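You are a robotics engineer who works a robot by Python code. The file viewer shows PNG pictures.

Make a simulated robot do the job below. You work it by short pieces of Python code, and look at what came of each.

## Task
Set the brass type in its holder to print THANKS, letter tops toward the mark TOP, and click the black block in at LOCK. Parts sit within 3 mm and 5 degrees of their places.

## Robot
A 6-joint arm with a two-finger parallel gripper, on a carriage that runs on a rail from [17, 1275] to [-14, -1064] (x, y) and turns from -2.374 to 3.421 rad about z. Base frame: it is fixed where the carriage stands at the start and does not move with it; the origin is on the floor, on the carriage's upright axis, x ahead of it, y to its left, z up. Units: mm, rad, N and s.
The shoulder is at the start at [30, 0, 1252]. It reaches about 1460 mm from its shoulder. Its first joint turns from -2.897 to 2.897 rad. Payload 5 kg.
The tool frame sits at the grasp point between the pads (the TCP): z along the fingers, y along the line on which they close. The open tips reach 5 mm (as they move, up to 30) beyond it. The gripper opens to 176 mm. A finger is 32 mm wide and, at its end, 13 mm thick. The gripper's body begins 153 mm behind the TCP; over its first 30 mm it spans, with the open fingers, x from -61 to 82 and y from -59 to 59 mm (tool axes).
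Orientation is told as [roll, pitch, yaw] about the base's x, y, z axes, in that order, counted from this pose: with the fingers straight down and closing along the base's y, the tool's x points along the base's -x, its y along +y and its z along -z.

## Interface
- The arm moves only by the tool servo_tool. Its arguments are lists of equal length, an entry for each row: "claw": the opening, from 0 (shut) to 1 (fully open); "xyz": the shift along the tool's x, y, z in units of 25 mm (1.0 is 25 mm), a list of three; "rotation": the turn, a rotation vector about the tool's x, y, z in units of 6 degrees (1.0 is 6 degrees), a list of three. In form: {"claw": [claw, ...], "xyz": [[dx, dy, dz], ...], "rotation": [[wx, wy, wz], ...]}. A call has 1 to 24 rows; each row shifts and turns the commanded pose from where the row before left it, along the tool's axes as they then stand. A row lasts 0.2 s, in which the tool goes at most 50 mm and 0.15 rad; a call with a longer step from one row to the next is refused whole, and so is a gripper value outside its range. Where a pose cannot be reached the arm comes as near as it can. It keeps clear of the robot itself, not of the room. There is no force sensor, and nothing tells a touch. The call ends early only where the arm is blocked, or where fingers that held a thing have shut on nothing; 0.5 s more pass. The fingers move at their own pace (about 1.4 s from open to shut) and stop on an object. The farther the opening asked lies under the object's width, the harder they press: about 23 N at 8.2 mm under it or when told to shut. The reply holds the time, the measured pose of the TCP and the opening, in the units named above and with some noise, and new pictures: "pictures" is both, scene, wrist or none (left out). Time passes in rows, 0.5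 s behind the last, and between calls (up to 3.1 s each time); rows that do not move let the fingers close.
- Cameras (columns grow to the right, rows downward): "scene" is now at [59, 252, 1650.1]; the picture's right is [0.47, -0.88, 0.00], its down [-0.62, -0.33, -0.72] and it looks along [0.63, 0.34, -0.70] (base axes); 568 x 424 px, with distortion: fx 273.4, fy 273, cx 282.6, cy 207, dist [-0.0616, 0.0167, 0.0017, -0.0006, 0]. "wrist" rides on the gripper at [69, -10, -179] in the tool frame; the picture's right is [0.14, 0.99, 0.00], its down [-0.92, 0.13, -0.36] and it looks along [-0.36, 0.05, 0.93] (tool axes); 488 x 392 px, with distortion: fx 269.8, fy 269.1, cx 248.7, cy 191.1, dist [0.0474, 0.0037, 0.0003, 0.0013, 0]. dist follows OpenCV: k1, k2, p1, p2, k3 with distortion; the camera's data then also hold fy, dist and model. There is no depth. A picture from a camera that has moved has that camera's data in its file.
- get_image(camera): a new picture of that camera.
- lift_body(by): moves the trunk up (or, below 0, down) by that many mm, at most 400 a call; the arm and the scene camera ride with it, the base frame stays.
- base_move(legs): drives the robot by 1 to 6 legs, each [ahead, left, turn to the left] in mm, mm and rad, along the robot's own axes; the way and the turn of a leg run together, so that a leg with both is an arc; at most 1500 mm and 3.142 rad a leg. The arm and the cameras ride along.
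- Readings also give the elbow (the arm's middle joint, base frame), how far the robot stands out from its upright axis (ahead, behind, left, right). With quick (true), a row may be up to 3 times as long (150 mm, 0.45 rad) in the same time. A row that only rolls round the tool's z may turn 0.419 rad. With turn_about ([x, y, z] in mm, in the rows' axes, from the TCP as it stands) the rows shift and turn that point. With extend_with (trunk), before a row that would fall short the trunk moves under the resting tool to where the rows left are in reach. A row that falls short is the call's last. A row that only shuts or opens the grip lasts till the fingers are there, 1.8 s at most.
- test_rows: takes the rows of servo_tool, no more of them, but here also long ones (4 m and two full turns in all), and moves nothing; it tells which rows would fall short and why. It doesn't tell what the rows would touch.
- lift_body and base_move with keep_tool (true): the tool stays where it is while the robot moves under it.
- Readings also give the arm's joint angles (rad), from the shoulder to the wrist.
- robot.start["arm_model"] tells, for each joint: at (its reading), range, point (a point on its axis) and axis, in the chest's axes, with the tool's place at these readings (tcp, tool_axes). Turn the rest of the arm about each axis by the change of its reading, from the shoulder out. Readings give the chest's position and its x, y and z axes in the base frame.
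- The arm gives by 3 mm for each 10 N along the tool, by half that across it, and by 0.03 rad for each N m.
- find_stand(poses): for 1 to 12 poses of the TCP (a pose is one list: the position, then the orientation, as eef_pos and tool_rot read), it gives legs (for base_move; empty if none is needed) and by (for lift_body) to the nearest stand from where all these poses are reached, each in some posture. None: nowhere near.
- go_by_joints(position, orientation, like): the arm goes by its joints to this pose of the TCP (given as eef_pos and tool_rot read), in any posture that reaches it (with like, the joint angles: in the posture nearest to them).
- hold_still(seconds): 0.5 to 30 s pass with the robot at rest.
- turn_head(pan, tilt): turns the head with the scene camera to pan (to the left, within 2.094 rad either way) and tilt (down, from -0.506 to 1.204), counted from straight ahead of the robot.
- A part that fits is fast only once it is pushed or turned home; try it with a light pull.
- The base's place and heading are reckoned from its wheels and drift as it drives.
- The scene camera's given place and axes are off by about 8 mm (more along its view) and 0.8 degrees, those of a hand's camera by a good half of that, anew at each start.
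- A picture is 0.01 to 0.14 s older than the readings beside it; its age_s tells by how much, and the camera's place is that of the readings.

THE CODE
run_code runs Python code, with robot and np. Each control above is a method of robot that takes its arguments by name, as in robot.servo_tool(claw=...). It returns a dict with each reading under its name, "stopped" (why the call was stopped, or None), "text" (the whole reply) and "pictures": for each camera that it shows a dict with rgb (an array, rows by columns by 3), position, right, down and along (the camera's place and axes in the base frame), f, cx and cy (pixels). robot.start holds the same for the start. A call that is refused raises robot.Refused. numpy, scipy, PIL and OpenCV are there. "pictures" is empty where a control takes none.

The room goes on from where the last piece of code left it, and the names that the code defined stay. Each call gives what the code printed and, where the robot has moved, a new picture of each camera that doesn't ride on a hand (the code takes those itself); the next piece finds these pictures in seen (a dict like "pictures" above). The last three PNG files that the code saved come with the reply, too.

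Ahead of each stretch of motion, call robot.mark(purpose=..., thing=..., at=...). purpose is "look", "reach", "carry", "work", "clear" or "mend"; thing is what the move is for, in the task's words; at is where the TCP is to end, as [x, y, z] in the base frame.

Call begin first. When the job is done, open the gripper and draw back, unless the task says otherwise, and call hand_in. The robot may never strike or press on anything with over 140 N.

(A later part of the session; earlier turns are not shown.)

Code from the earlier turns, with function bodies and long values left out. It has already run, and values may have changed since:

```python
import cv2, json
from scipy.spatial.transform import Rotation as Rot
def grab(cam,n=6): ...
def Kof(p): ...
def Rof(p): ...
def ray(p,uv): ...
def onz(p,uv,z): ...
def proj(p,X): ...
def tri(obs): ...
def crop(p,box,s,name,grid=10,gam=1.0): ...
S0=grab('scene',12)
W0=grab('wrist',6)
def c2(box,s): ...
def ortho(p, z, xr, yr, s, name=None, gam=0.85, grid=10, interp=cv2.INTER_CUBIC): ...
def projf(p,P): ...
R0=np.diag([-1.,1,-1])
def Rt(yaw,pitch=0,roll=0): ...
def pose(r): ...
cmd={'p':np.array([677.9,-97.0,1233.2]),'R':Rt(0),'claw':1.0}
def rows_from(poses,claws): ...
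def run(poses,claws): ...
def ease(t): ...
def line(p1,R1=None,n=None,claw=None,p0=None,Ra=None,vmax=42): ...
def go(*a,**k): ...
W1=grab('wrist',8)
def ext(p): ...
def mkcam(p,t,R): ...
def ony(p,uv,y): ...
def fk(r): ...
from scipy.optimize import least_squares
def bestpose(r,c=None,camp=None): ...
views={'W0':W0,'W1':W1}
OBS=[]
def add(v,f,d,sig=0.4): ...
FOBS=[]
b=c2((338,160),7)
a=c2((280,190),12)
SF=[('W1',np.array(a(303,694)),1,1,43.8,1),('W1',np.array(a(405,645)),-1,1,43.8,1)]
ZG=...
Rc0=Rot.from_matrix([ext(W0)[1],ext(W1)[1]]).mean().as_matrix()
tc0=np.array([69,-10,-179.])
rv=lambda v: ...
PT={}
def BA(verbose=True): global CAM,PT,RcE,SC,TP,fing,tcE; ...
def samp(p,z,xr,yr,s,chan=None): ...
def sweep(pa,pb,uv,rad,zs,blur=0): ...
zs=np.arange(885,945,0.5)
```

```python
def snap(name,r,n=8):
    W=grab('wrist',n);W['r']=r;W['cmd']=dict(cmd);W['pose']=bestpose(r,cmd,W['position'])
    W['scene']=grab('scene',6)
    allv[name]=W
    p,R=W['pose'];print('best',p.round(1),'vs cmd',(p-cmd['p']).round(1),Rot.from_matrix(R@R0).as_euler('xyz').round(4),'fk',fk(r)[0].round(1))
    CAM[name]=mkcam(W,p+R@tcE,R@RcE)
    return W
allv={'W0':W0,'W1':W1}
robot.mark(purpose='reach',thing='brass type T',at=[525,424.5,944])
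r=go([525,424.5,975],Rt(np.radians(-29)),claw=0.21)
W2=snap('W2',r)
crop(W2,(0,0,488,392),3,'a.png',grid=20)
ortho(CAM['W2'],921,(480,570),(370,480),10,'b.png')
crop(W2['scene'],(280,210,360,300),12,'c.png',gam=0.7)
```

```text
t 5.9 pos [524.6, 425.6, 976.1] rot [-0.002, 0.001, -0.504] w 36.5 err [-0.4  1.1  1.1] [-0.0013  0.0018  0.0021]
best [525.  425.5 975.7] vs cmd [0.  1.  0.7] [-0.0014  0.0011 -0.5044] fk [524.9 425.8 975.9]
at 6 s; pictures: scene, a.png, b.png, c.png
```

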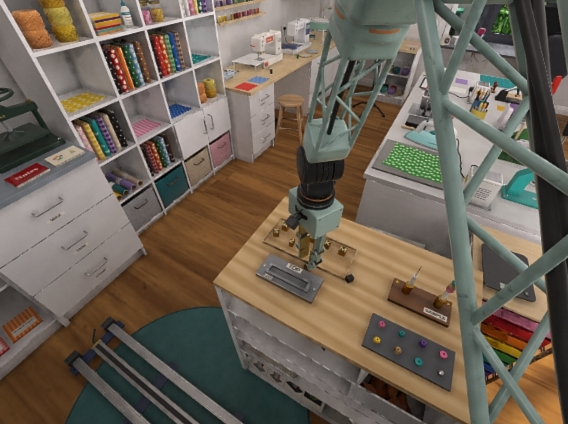

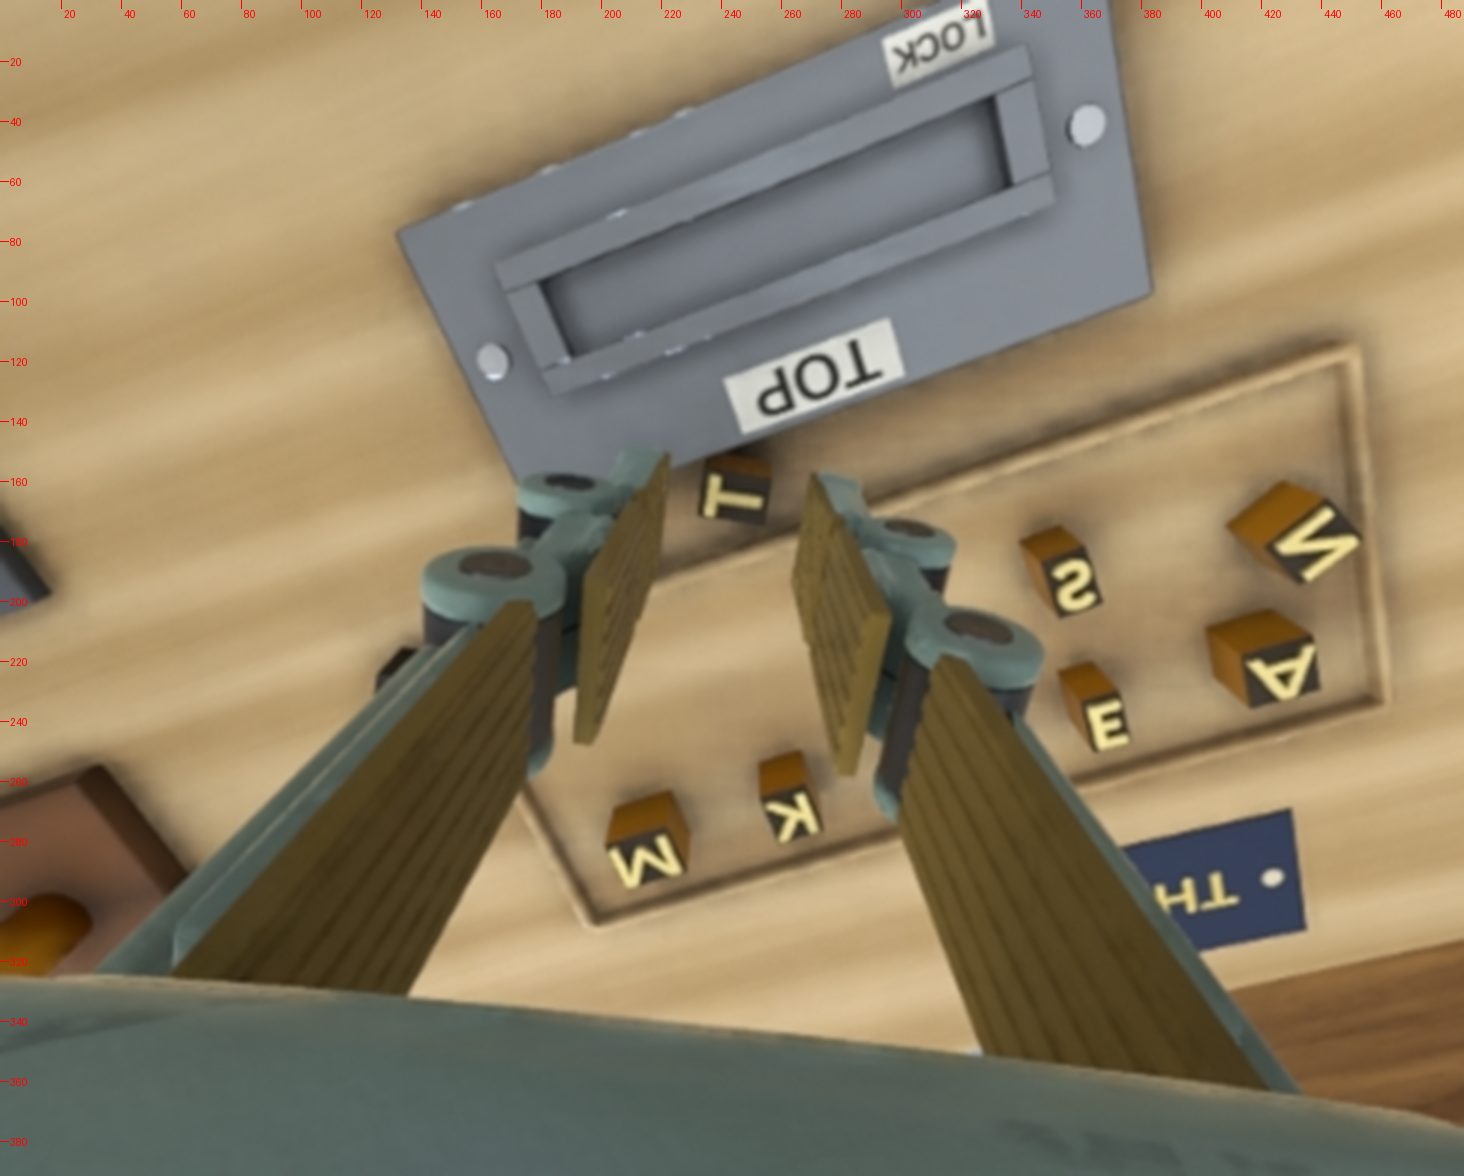

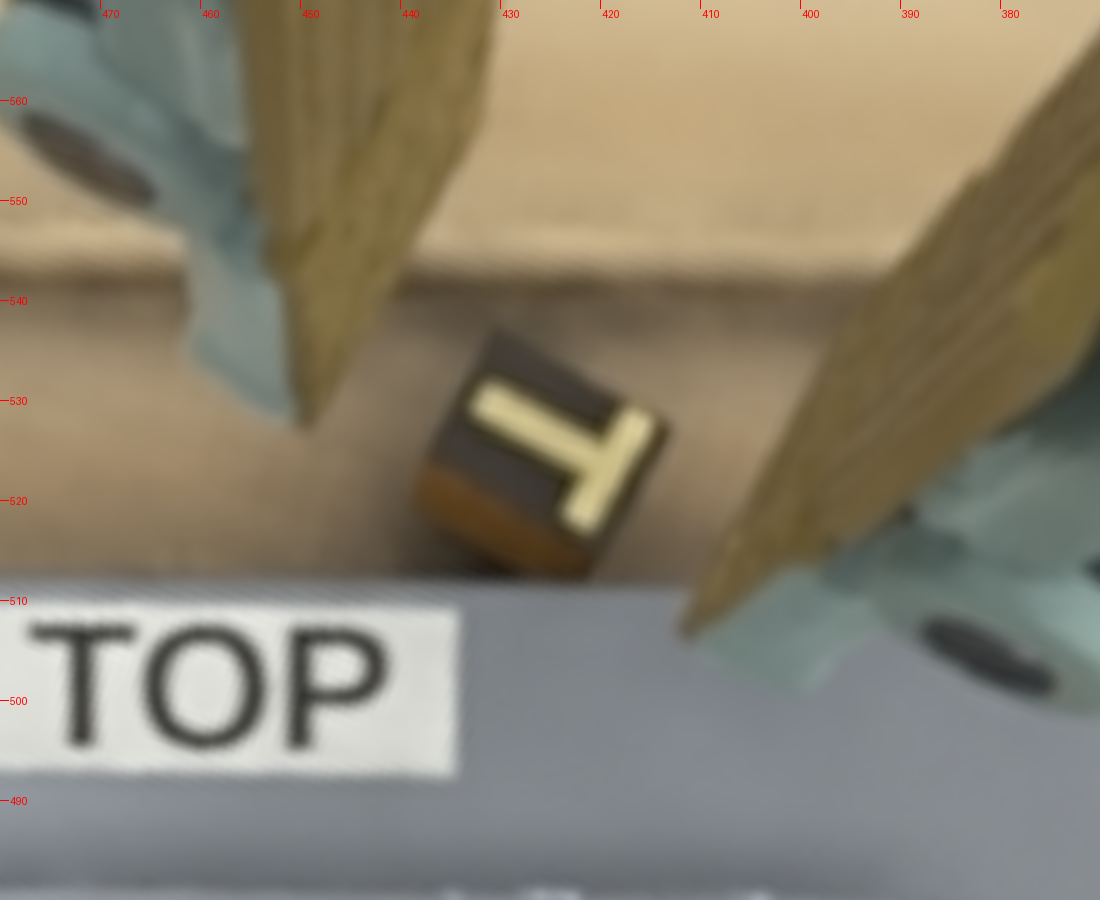

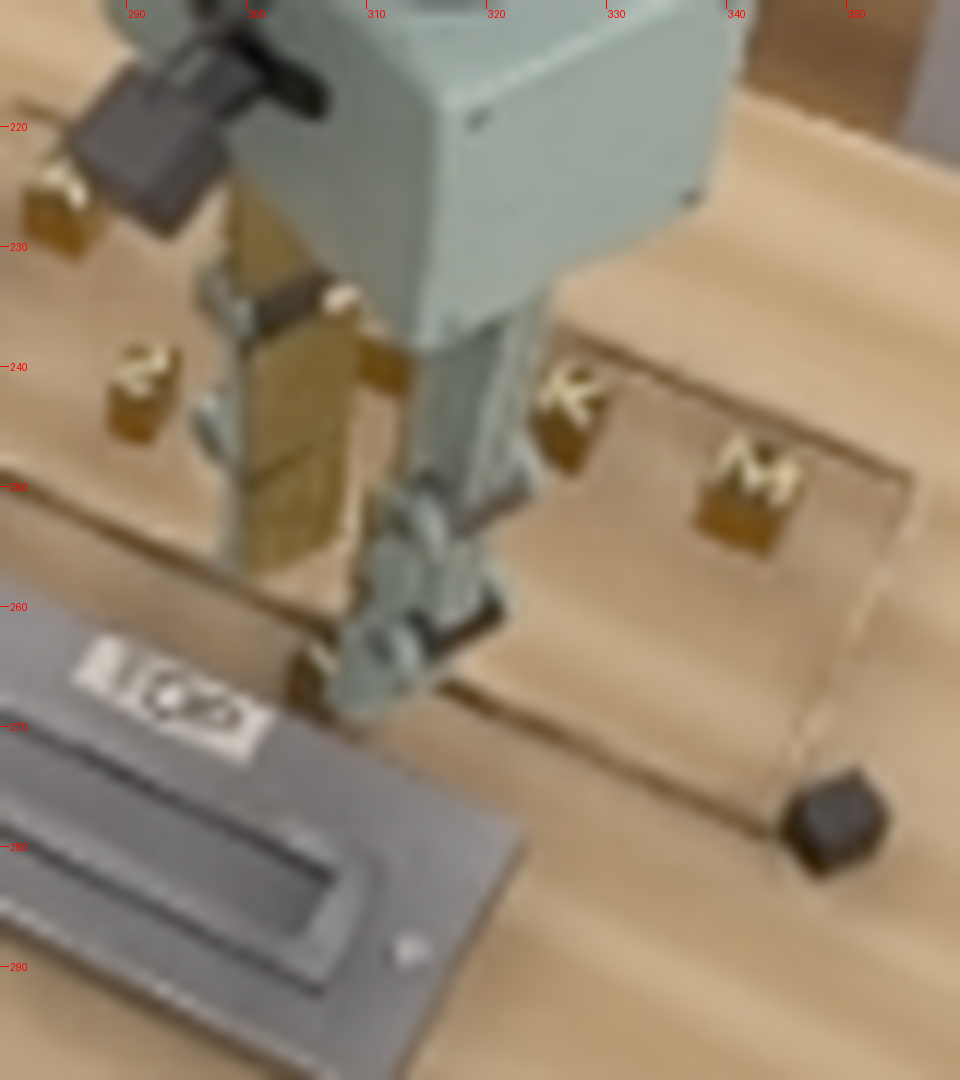

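```python
def transfer(pa,pb,X,rad=7,srch=4,blur=0,s=4):
    # patch about X (level plane) in pa, found in pb; returns uv in pb, ncc, shift
    m=rad+srch+3
    A=samp(pa,X[2],(X[0]-m,X[0]+m),(X[1]-m,X[1]+m),s);B=samp(pb,X[2],(X[0]-m+3,X[0]+m-3),(X[1]-m+3,X[1]+m-3),s)
    if blur: A=cv2.GaussianBlur(A,(0,0),blur*s)
    k=int((srch+3)*s);A=A[k:-k,k:-k]
    Rr=cv2.matchTemplate(B,A,cv2.TM_CCOEFF_NORMED);i,j=np.unravel_index(Rr.argmax(),Rr.shape)
    if min(i,j)==0 or max(i,j)==Rr.shape[0]-1: return None,0,None
    yy,xx=np.mgrid[-1:2,-1:2];M=np.c_[np.ones(9),yy.ravel(),xx.ravel(),yy.ravel()**2,xx.ravel()**2,(xx*yy).ravel()]
    q=np.linalg.lstsq(M,Rr[i-1:i+2,j-1:j+2].ravel(),rcond=None)[0]
    d=np.clip(-np.linalg.solve([[2*q[3],q[5]],[q[5],2*q[4]]],q[1:3]),-1,1)
    sh=-np.array([i+d[0]-srch*s,j+d[1]-srch*s,0])/s
    return projf(pb,X+sh)[0],float(Rr.max()),sh[:2]
def obs_of(v,n): 
    o=[x for x in OBS if x[0]==v and x[1]==n]; return o[0][2] if o else None
for n,uv,z in [('T',(258.5,146.8),921),('S',(350,170.5),927),('A',(406.5,195),927),('N',(415,159),927),('M',(232.5,249.5),927),('E',(359.3,209.5),927)]:
    OBS.append(('W1','L'+n,np.array(uv),0.15));PT['L'+n]=onz(CAM['W1'],uv,z)
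    u,nc,sh=transfer(CAM['W1'],CAM['S'],PT['L'+n],rad=8,blur=1.8);print(n,'S',nc,sh)
    if nc>0.85: OBS.append(('S','L'+n,u,0.3))
OBS.append(('W1','TOP',np.array((281,114.5)),0.15));PT['TOP']=onz(CAM['W1'],(281,114.5),914);ZG['plate'].append('TOP')
ZG['type']=['LS','LA','LN','LM','LE','LK','LH']
for n in list(PT):
    uv=obs_of('W1',n)
    if uv is None: continue
    X=onz(CAM['W1'],uv,PT[n][2]);q=projf(CAM['W2'],X)[0]
    if not(10<q[0]<478 and 10<q[1]<320): continue
    u,nc,sh=transfer(CAM['W1'],CAM['W2'],X,rad=7 if n[0] in 'LsT' else 5);print(n,round(nc,3),sh)
    if nc>0.93: OBS.append(('W2',n,u,0.15))
OBS=[(v,n,u,0.15 if v=='W1' and obs_of('W2',n) is not None else s) for v,n,u,s in OBS]
views['W2']=W2
a=c2((280,210),12);SF+=[('W2',np.array(a(245,585)),1,1,36.5,1),('W2',np.array(a(337,542)),-1,1,36.5,1)]
BA()
```

```text
T S 0.9672017097473145 [-0.33785162  0.79926285]
S S 0.8735230565071106 [-0.31248075  0.02584581]
A S 0.9136834144592285 [-0.71032972  0.23261336]
N S 0.901158332824707 [ 0.0589701  -0.08466873]
M S 0.9287930130958557 [-0.74930105  0.1616926 ]
E S 0.8831198811531067 [0.83909485 0.35211326]
cardFL 0.996 [1.48239125 0.35827212]
cardNL 0.998 [0.7046722  0.46280299]
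carddot 0.994 [1.10469256 0.39300426]
inFL 0.993 [0.32551245 0.18963433]
inFR 0.929 [0.1358577  0.56992327]
inNL 0.994 [0.22649606 0.17975919]
inNR 0.991 [0.26867847 0.26562073]
lockFL 0.985 [0.15611576 0.0765276 ]
lockFR 0.985 [0.15830972 0.12657386]
lockNR 0.992 [0.30937286 0.22485377]
matFL 0.978 [0.39874727 0.27372961]
outFL 0.982 [ 0.43613011 -0.03997551]
outFR 0.959 [0.29617994 0.24916546]
outNL 0.961 [ 0.32069964 -0.09625408]
outNR 0.97 [0.48077419 0.12384917]
plFL 0.983 [0.27949569 0.18271467]
plNR 0.822 [1.65533702 0.97936022]
sbNL 0.98 [-0.37091757  0.691777  ]
scL 0.99 [0.2163456  0.23796867]
scR 0.94 [ 0.84180144 -0.00530574]
topFL 0.987 [0.2445887  0.15258642]
topFR 0.994 [0.17044181 0.15456814]
topNL 0.997 [0.19141153 0.01797174]
topNR 0.996 [0.3008645  0.15342358]
LT 0.989 [0.21091428 0.30192105]
LS 0.987 [0.19831857 0.21330374]
LA 0.985 [0.21221934 0.2372628 ]
LN 0.986 [0.32577964 0.00796203]
LM 0.988 [0.16954055 0.32209431]
LE 0.982 [0.24637196 0.33973496]
TOP 0.992 [0.2429089  0.18217147]
cost 33.19829090152745 155
[-4.3  3.  -0.5 -8.6  1.8 -3.3  2.9  7.6 -9.1 -1.7 -5.  16.1 15.6  4.9
 29.3]
[0.8 0.8 0.7 3.1 3.9 1.9 3.3 3.1 3.5 2.9 5.4 2.6 0.2 0.5 0.9]
W0 [-0.1 -0.1 -0.   0.   0.   0.4]
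W1 [ 0.2  0.1  0.   0.5 -0.2 -0.2]
W2 [-0.1 -0.   0.  -0.4  0.3 -0.1]
LA [637.9 564.5 926.4] [1.  0.8 1.6]
LE [637.4 510.6 926.4] [1.  0.6 1.6]
LM [636.1 349.  926.4] [1.  0.7 1.6]
LN [598.1 579.4 926.4] [0.8 0.9 1.6]
LS [585.9 511.4 926.4] [0.8 0.6 1.6]
LT [525.3 424.6 920.3] [0.7 0.5 2.1]
TOP [502.  459.2 914. ] [0.6 0.5 1.6]
cardFL [780.6 570.9 897.1] [2.2 1.1 2.4]
cardNL [719.6 574.3 897. ] [1.8 1.1 2.4]
carddot [750.  562.5 897.1] [2.  1.  2.4]
dotL [611.  162.6 912. ] [1.  1.2 1.9]
dotR [608.6  13.7 911.4] [1.2 1.1 2.1]
inFL [473.4 522.1 921.5] [0.6 0.7 1.4]
inFR [472.1 396.6 921.5] [0.7 0.7 1.4]
inNL [452.5 522.5 921.5] [0.6 0.7 1.4]
inNR [451.  397.5 921.5] [0.6 0.5 1.4]
lockFL [441.5 527.4 914. ] [0.6 0.8 1.6]
lockFR [441.2 501.2 914. ] [0.6 0.7 1.6]
lockNL [430.5 527.5 914. ] [0.7 0.8 1.6]
lockNR [430.  501.2 914. ] [0.7 0.7 1.6]
matFL [482.4 199.  905.2] [0.9 1.  1. ]
outFL [480.8 530.8 921.5] [0.6 0.7 1.4]
outFR [479.5 388.3 921.5] [0.6 0.5 1.4]
outNL [445.  531.7 921.5] [0.6 0.7 1.4]
outNR [443.2 387.8 921.5] [0.6 0.6 1.4]
pink [457.1 170.5 914.1] [1.  1.3 1.5]
plFL [514.  553.9 914. ] [0.6 0.8 1.6]
plNR [425.6 364.9 914. ] [0.8 0.7 1.6]
sbNL [543.4 174.4 910.4] [0.9 0.8 1. ]
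scL [467.1 545.  914.6] [0.6 0.9 1.7]
scR [465.4 373.7 914.6] [0.7 0.7 1.7]
slabFL [565.8  74.7 910.5] [1.1 1.2 1. ]
slabFR [565.2  12.2 910.5] [1.2 1.1 1. ]
slabNL [549.2  75.7 910.5] [1.1 1.1 1. ]
slabNR [548.2  12.4 910.5] [1.2 1.1 1. ]
tcL [805.2 655.4 895.8] [2.5 1.8 2.5]
tcR [794.1 -84.7 895.8] [1.6 1.4 2.5]
tip [ 590.4  132.8 1043.4] [0.7 1.1 1.4]
topFL [511.3 483.9 914. ] [0.6 0.6 1.6]
topFR [510.4 433.7 914. ] [0.6 0.5 1.6]
topNL [494.  484.3 914. ] [0.6 0.6 1.6]
topNR [492.8 434.  914. ] [0.6 0.5 1.6]
at 6 s; pictures: none, as the robot has not moved
```

```python
CT=mkcam(W1,tcE,RcE)
def onx(p,uv,x):
    d=ray(p,uv); o=np.array(p['position']); return o+d*(x-o[0])/d[0]
def blob(W,uv,rx=14,ry=7):
    u,v=int(uv[0]),int(uv[1]);A=W['rgb'][v-ry:v+ry+1,u-rx:u+rx+1].astype(np.float32);A=cv2.resize(A,None,fx=6,fy=6,interpolation=cv2.INTER_CUBIC)
    g=A[...,1];c0=g[ry*6+3,rx*6+3];m=(g<c0+18).astype(np.uint8);m=cv2.morphologyEx(m,cv2.MORPH_OPEN,np.ones((7,7),np.uint8));n,l=cv2.connectedComponents(m);k=l==l[ry*6+3,rx*6+3];yy,xx=np.nonzero(k)
    return np.array([u-rx+(xx.mean()+.5)/6-.5,v-ry+(yy.mean()+.5)/6-.5]),k.sum()/36
for W,l,r_ in [(W0,(43.4,153.5),(434.4,205.6)),(W1,(183.6,159.4),(308.1,176.4)),(W2,(189.5,160.2),(302.8,175.8))]:
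    l2,al=blob(W,l);r2,ar=blob(W,r_);print(l2.round(1),r2.round(1),al,ar)
    for x in (18,): print(x,onx(CT,l,x).round(1),onx(CT,r_,x).round(1),onx(CT,l2,x).round(1),onx(CT,r2,x).round(1))
crop(W2,(330,150,470,260),9,'a.png');crop(W2,(190,135,300,215),11,'b.png')
ortho(CAM['W2'],926,(555,665),(485,605),10,'c.png')
```

```text
[ 43.5 153.5] [434.4 205.9] 95.44444444444444 90.25
18 [  18.  -103.2  -42.9] [ 18.  102.9 -42.7] [  18.  -103.1  -42.9] [ 18.  102.5 -43.3]
[183.9 159.6] [308.5 176.4] 64.27777777777777 49.388888888888886
18 [ 18.  -39.2 -18.5] [ 18.   38.4 -18.6] [ 18.  -39.  -18.8] [ 18.   38.7 -18.4]
[189.7 160.1] [302.8 175.7] 46.5 50.388888888888886
18 [ 18.  -35.7 -18.4] [ 18.   35.  -18.8] [ 18.  -35.6 -18.3] [ 18.   35.1 -18.5]
at 6 s; pictures: a.png, b.png, c.png
```

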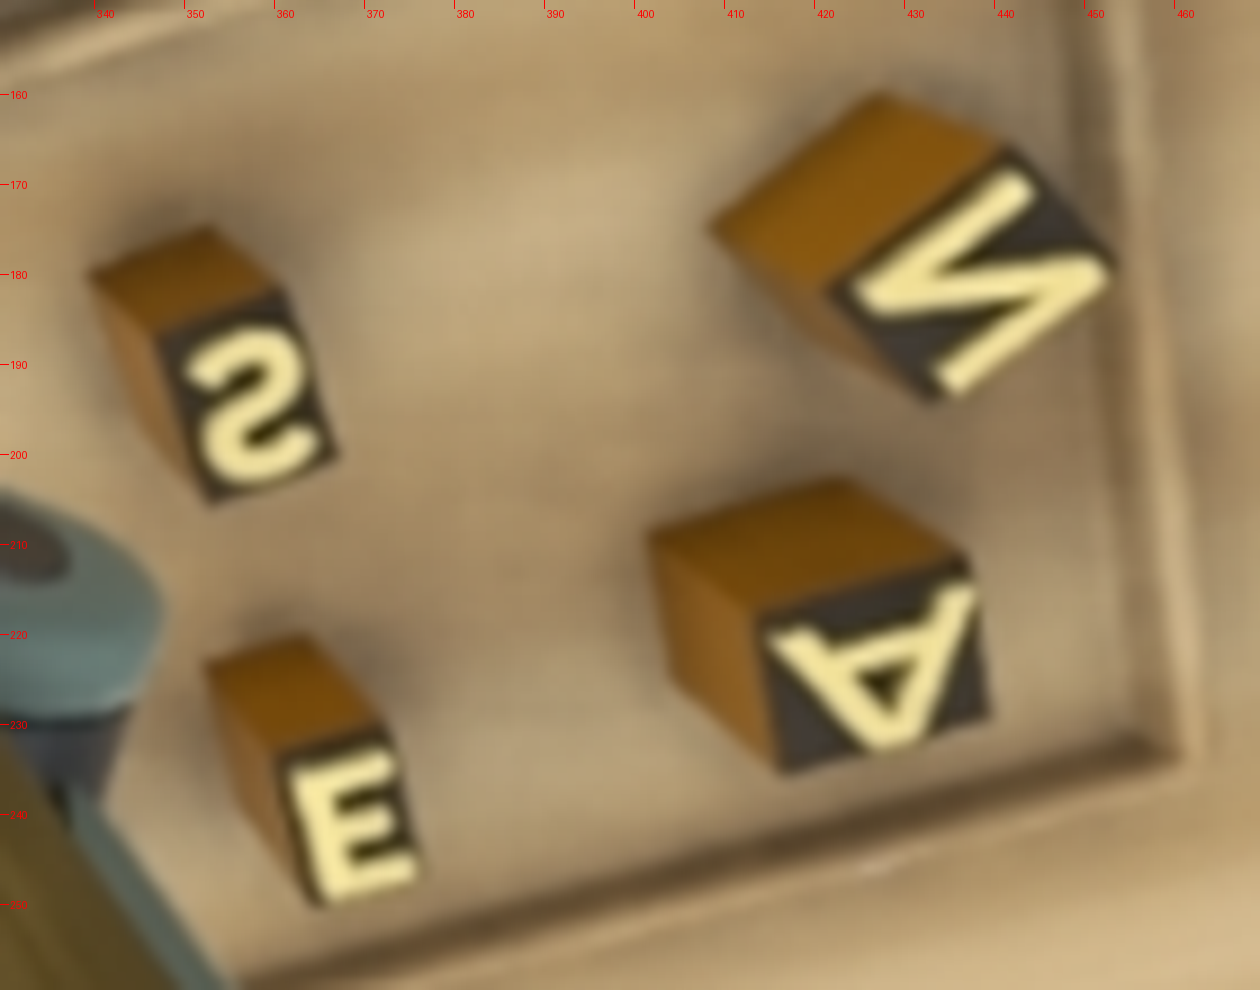

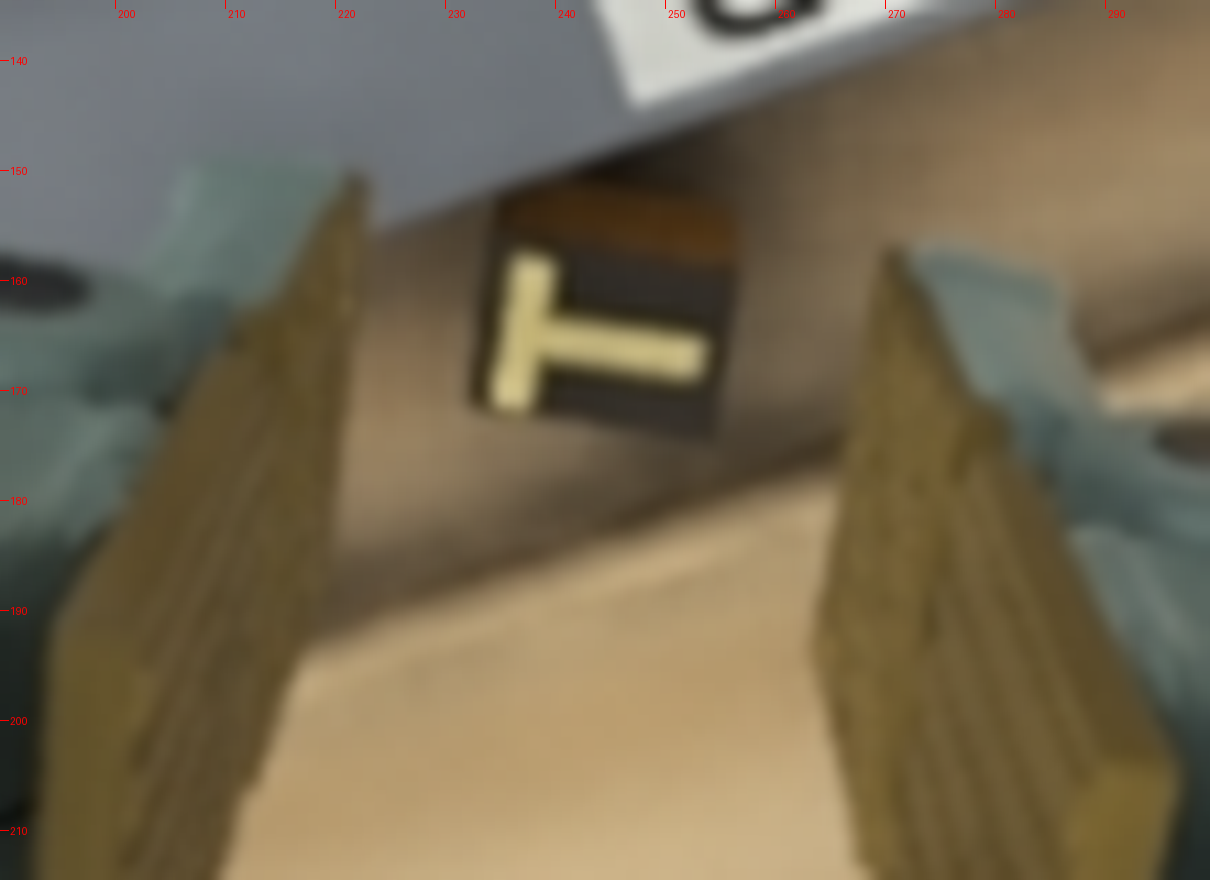

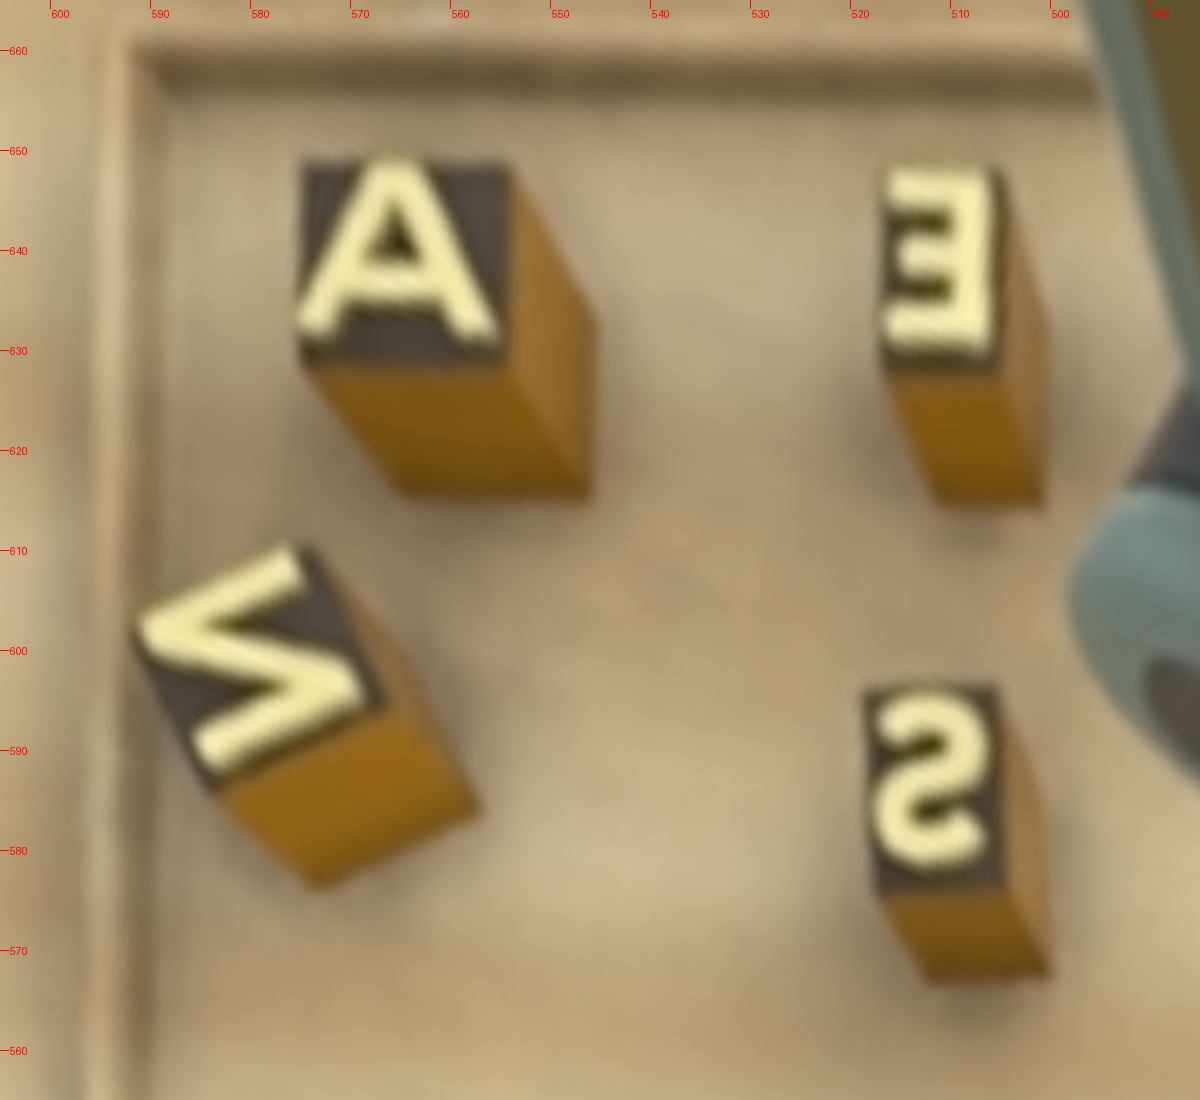

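```python
def height(p,top,bot,z):
    X=onz(p,top,z);d=ray(p,bot);o=p['position'];t=(X[:2]-o[:2])@d[:2]/(d[:2]@d[:2]);return round(z-(o+t*d)[2],1)
def rect(p,uvs,z):
    X=np.array([onz(p,u,z)[:2] for u in uvs]);e1=(X[1]-X[0]+X[2]-X[3])/2;e2=(X[2]-X[1]+X[3]-X[0])/2
    print('c',X.mean(0).round(1),'e1 %.1f @%.1f  e2 %.1f @%.1f'%(np.linalg.norm(e1),np.degrees(np.arctan2(e1[1],e1[0])),np.linalg.norm(e2),np.degrees(np.arctan2(e2[1],e2[0]))))
    return X
a=c2((330,150),9);p=CAM['W2']
for t,b_ in [((755,613),(644,531)),((966,553),(843,473)),((780,778),(671,682)),((824,290),(705,228)),((1005,143),(882,88)),((155,335),(84,274)),((284,285),(209,223))]: print(height(p,a(*t),a(*b_),925))
print('A');rect(p,[a(755,613),a(966,553),a(993,717),a(780,778)],925)
print('N');rect(p,[a(824,290),a(1005,143),a(1121,262),a(930,408)],925)
print('S');rect(p,[a(155,335),a(284,285),a(341,459),a(210,508)],925)
b=c2((190,135),11)
print('T');rect(p,[b(488,232),b(739,266),b(715,439),b(468,406)],920);print(height(p,b(739,266),b(738,205),920))
```

```text
20.8
20.4
21.1
20.6
19.2
20.6
20.4
A
c [639.1 565.1] e1 21.0 @89.5  e2 20.6 @-0.9
N
c [598.5 579.5] e1 20.4 @117.2  e2 18.3 @26.7
S
c [586.5 511.9] e1 13.4 @93.1  e2 20.7 @2.9
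T
c [525.8 424.9] e1 20.6 @61.3  e2 14.8 @-28.0
21.3
at 6 s; pictures: none, as the robot has not moved
```

```python
r=go([525.8,424.2,943.7],Rt(np.radians(-28.7)),n=4)
W3=snap('W3',r)
def addview(name,refs=('W2','W1'),names=None,thr=0.94,verbose=False,srch=4):
    global OBS
    OBS=[o for o in OBS if o[0]!=name];k=0
    for n in (names or list(PT)):
        if n in GONE: continue
        for ref in refs:
            uv=obs_of(ref,n)
            if uv is not None: break
        if uv is None: continue
        X=onz(CAM[ref],uv,PT[n][2]);q=projf(CAM[name],X)[0]
        if not(10<q[0]<478 and 10<q[1]<330): continue
        u,nc,sh=transfer(CAM[ref],CAM[name],X,rad=7 if n[0] in 'LsT' else 5,srch=srch)
        if verbose: print(n,round(nc,3),sh)
        if nc>thr: OBS.append((name,n,u,0.15 if nc>0.975 else 0.3));k+=1
    views[name]=allv[name];print('matched',k)
GONE=set()
addview('W3');BA(False);print(PT['TOP'],PT['LT'],PT['inFL'],TP['W3'][0])
crop(W3,(150,90,350,250),6,'a.png',grid=20)
crop(W3['scene'],(280,220,350,300),13,'c.png',gam=0.7)
```

```text
t 7.0 pos [525.7, 422.6, 944.9] rot [-0.006, 0.003, -0.505] w 36.5 err [-0.1 -1.6  1.2] [-0.0038  0.0055 -0.0041]
best [526.6 423.6 944.8] vs cmd [ 0.8 -0.6  1.1] [-0.0061  0.0031 -0.5045] fk [527.4 423.8 945.2]
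matched 22
cost 38.9088361907311 199
[-4.3  3.  -0.6 -8.8  1.9 -3.3  2.1  7.8 -9.5 -2.  -6.  16.4 15.6  4.9
 29.3]
[0.7 0.7 0.7 2.8 3.5 1.9 3.2 3.1 3.4 2.9 5.1 2.6 0.2 0.5 0.9]
W0 [-0.  -0.1 -0.   0.  -0.   0.5]
W1 [ 0.1  0.2 -0.   0.5 -0.1  0.2]
W2 [-0.2  0.1  0.  -0.5 -0.2  0.2]
W3 [ 0.2 -0.2  0.1  0.2  0.5 -0.9]
[502.03684023 459.32806316 913.35776905] [525.19605286 424.68911426 920.28816567] [473.31493179 522.26476951 921.12370152] [526.83692591 423.41121745 944.87587116]
at 7 s; pictures: scene, a.png, c.png
```

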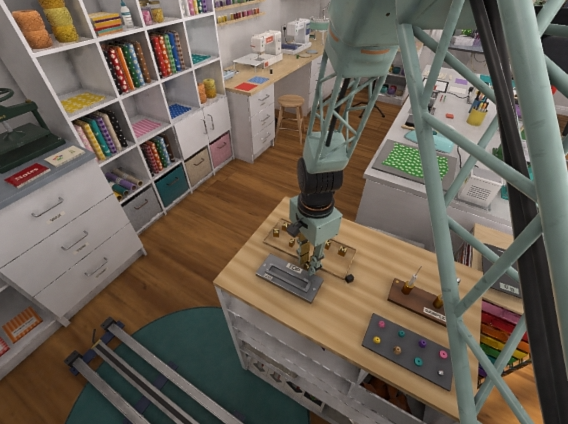

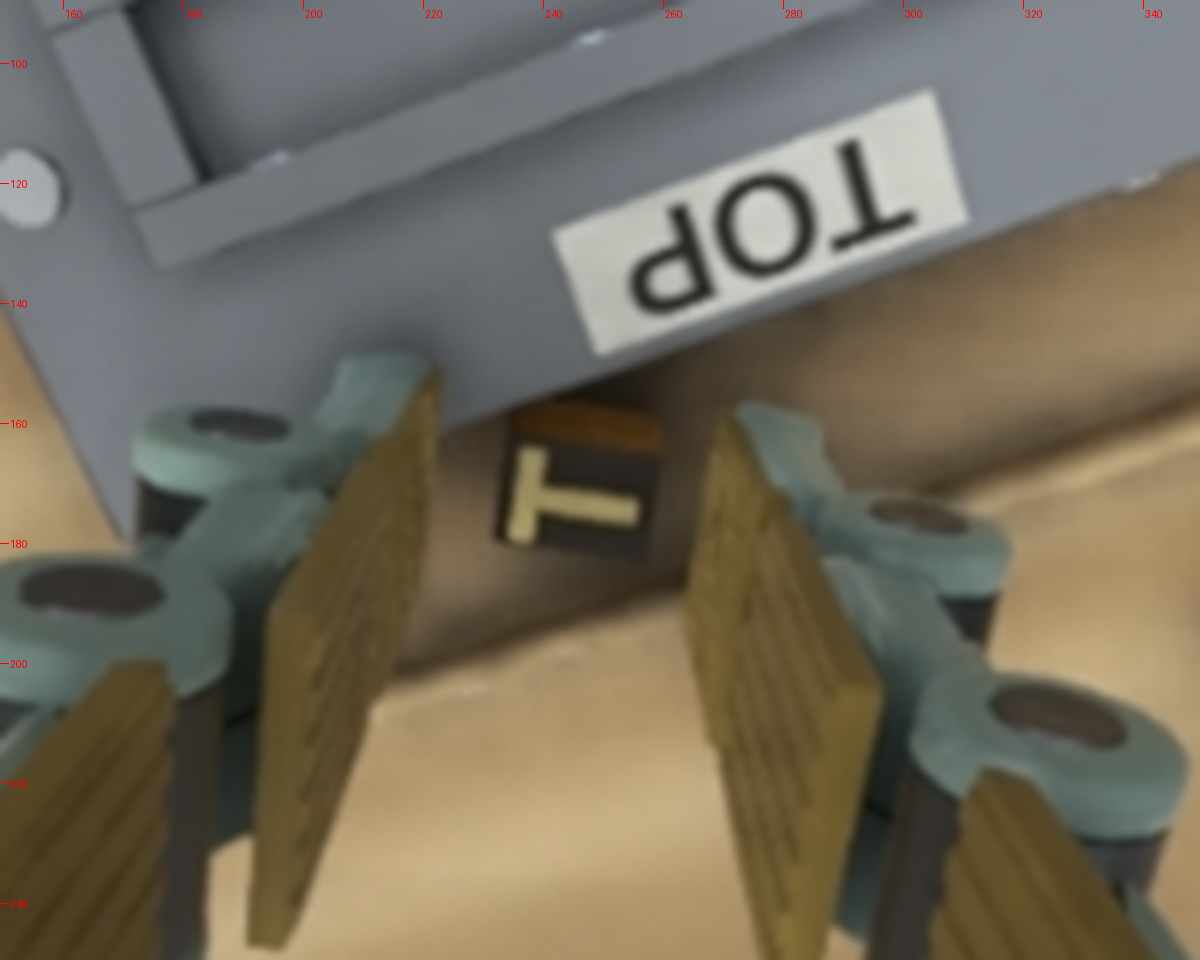

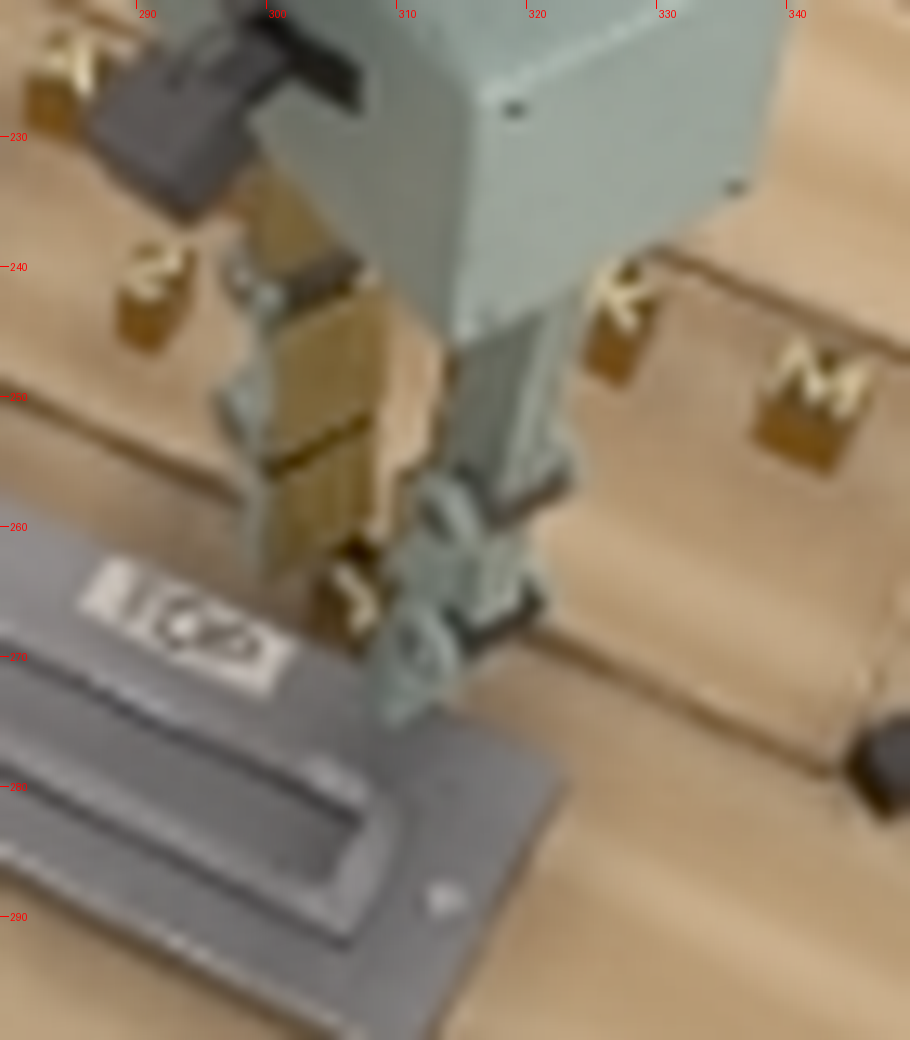

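```python
P,C=line([525.2,425.2,942.4],n=2);P+=[P[-1]]*2;C+=[0.0]*2
r=run(P,C)
W4=snap('W4',r)
GONE.add('LT')
addview('W4');BA(False);print(PT['TOP'],PT['LT'],PT['inFL'],TP['W4'][0])
crop(W4,(190,135,300,215),11,'a.png')
crop(W4['scene'],(280,220,350,300),13,'c.png',gam=0.7)
```

```text
t 8.3 pos [525.7, 423.3, 943.7] rot [-0.007, 0.0, -0.504] w 21.3 err [ 0.5 -1.9  1.3] [-0.0061  0.0034 -0.0031]
best [525.5 423.8 943.8] vs cmd [ 0.3 -1.4  1.4] [-0.0074 -0.0006 -0.5033] fk [525.5 423.4 944.3]
matched 21
cost 45.170775160118566 241
[-4.2  3.  -0.5 -9.   1.5 -3.4  1.8  7.7 -9.7 -2.  -6.3 16.7 15.6  4.9
 29.3]
[0.7 0.7 0.6 2.7 3.3 1.9 3.2 3.1 3.3 2.9 5.  2.6 0.2 0.5 0.9]
W0 [-0.  -0.1 -0.   0.  -0.   0.5]
W1 [ 0.   0.3 -0.1  0.5 -0.1  0.3]
W2 [-0.2  0.1 -0.  -0.5 -0.1  0.4]
W3 [ 0.2 -0.1 -0.   0.2  0.4 -0.8]
W4 [ 0.  -0.2  0.2 -0.1 -0.  -0.4]
[502.0642683  459.381087   913.18372054] [525.23386248 424.73704125 920.11528015] [473.31244616 522.31546833 921.01135335] [525.49303118 423.68697438 944.01733445]
at 8 s; pictures: scene, a.png, c.png
```

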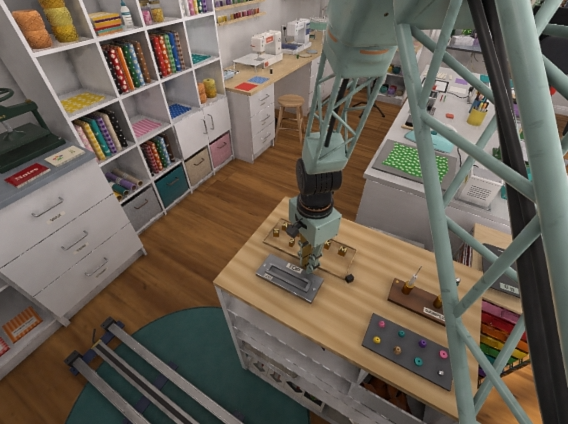

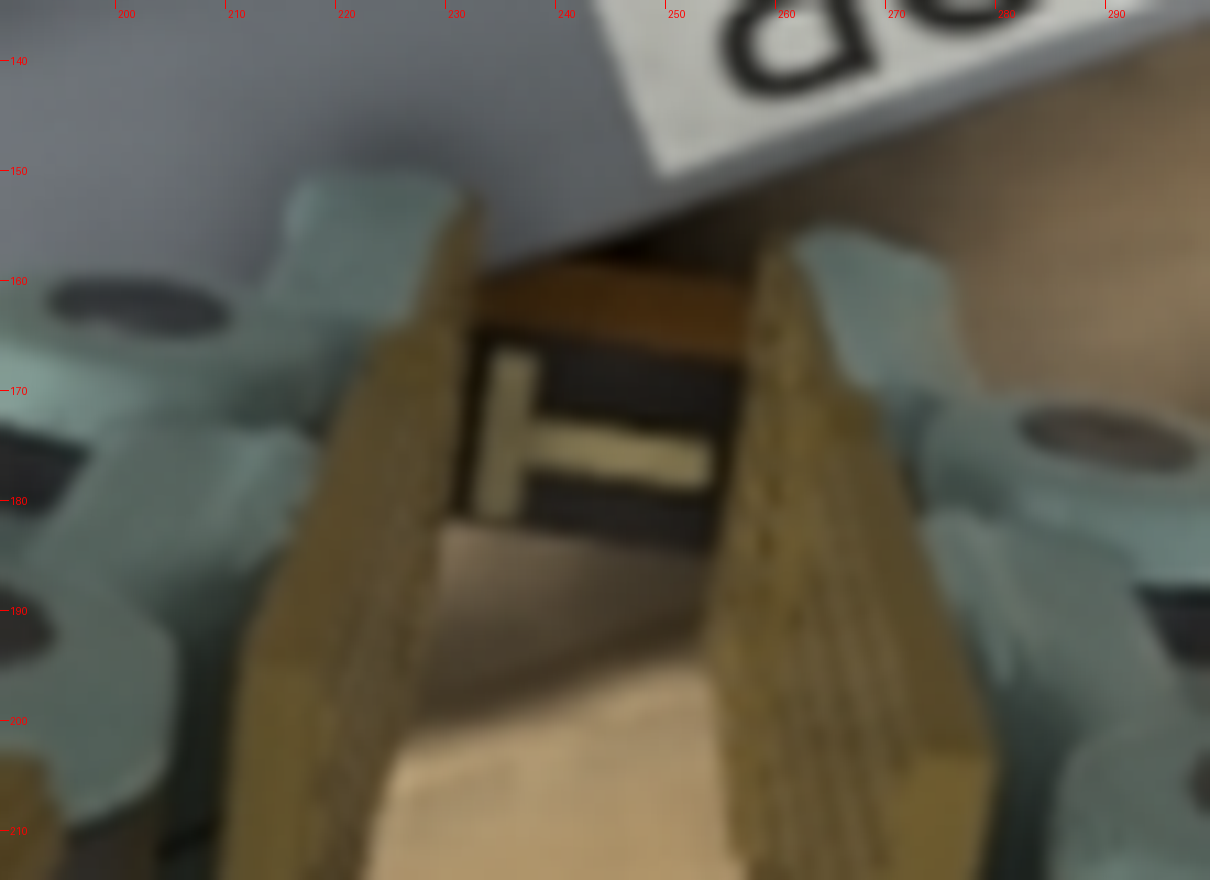

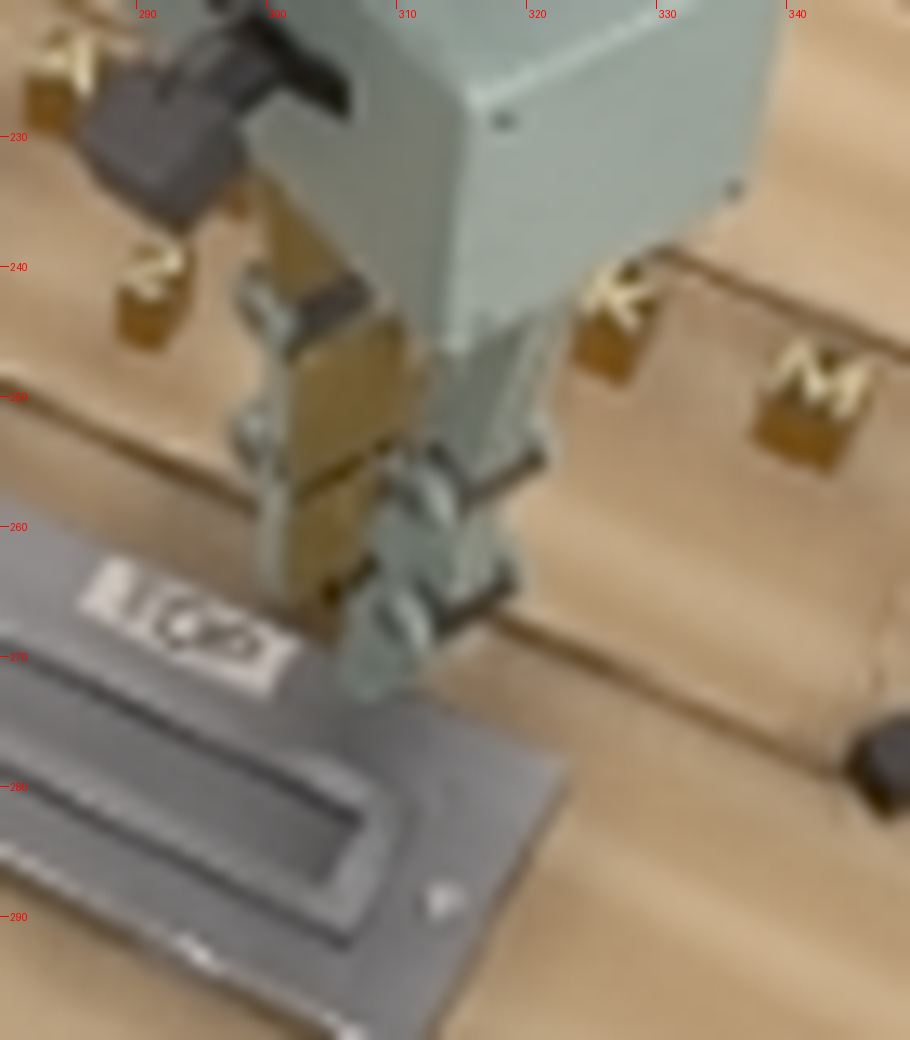

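```python
def yaw_of(R): return Rot.from_matrix(R@R0).as_euler('xyz')[2]
def arc(p1,yaw1,ztop,claw=None,up=2,dn=1,yaw0=None,pitch=0,roll=0,claw_from=0):
    # rise, travel and turn, sink: one flowing path
    p0=cmd['p'];p1=np.array(p1,float);y0=yaw_of(cmd['R']) if yaw0 is None else yaw0
    tilt0=Rot.from_matrix(cmd['R']@Rt(y0).T).as_rotvec()
    d=np.linalg.norm(p1[:2]-p0[:2]);m=int(max(4,np.ceil(1.33*d/38),np.ceil(1.33*abs(yaw1-y0)/0.147)))
    def trap(t,a=0.24):
        t=np.clip(t,0,1);v=1/(1-a)
        return np.where(t<a,v*t*t/(2*a),np.where(t>1-a,1-v*(1-t)**2/(2*a),v*(t-a/2)))
    n=up+m+dn;i=np.arange(1,n+1);s=trap((i-up)/m)
    nu=min(up+2,n//2);nd=min(dn+3,n-nu)
    z=p0[2]+(ztop-p0[2])*ease(np.clip(i/nu,0,1))+(p1[2]-ztop)*ease(np.clip((i-(n-nd))/nd,0,1))
    P=[(np.r_[p0[:2]+(p1[:2]-p0[:2])*s[k],z[k]],rv(tilt0*(1-s[k]))@Rt(y0+(yaw1-y0)*s[k])) for k in range(n)]
    C=[cmd['claw'] if (claw is None or k<claw_from) else claw for k in range(n)]
    return P,C
YH=np.radians(89.35)
P,C=arc([461.7,408.5,974],YH,990,up=2,dn=1)
print(len(P),robot.test_rows(**rows_from(P,C))['text']);print(np.array([p for p,_ in P]).round(0)[:6])
robot.mark(purpose='carry',thing='brass type T',at=[461.6,405,958])
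r=run(P,C)
W5=snap('W5',r)
crop(W5,(0,0,488,392),3,'a.png',grid=20)
crop(W5,(190,135,300,215),11,'b.png')
ortho(CAM['W3'],921,(430,495),(380,540),9,'c.png',gam=1)
```

```text
22 every row is in reach
[[525. 425. 950.]
 [525. 425. 966.]
 [525. 425. 983.]
 [523. 425. 990.]
 [521. 424. 990.]
 [517. 423. 990.]]
t 13.1 pos [462.1, 408.9, 973.3] rot [0.0, 0.002, 1.56] w 21.3 err [ 0.4  0.4 -0.7] [-0.002   0.      0.0005]
best [462.8 409.3 973.8] vs cmd [ 1.1  0.8 -0.2] [-1.1000e-03  2.3000e-03  1.5613e+00] fk [463.4 409.8 973.9]
at 13 s; pictures: scene, a.png, b.png, c.png
```

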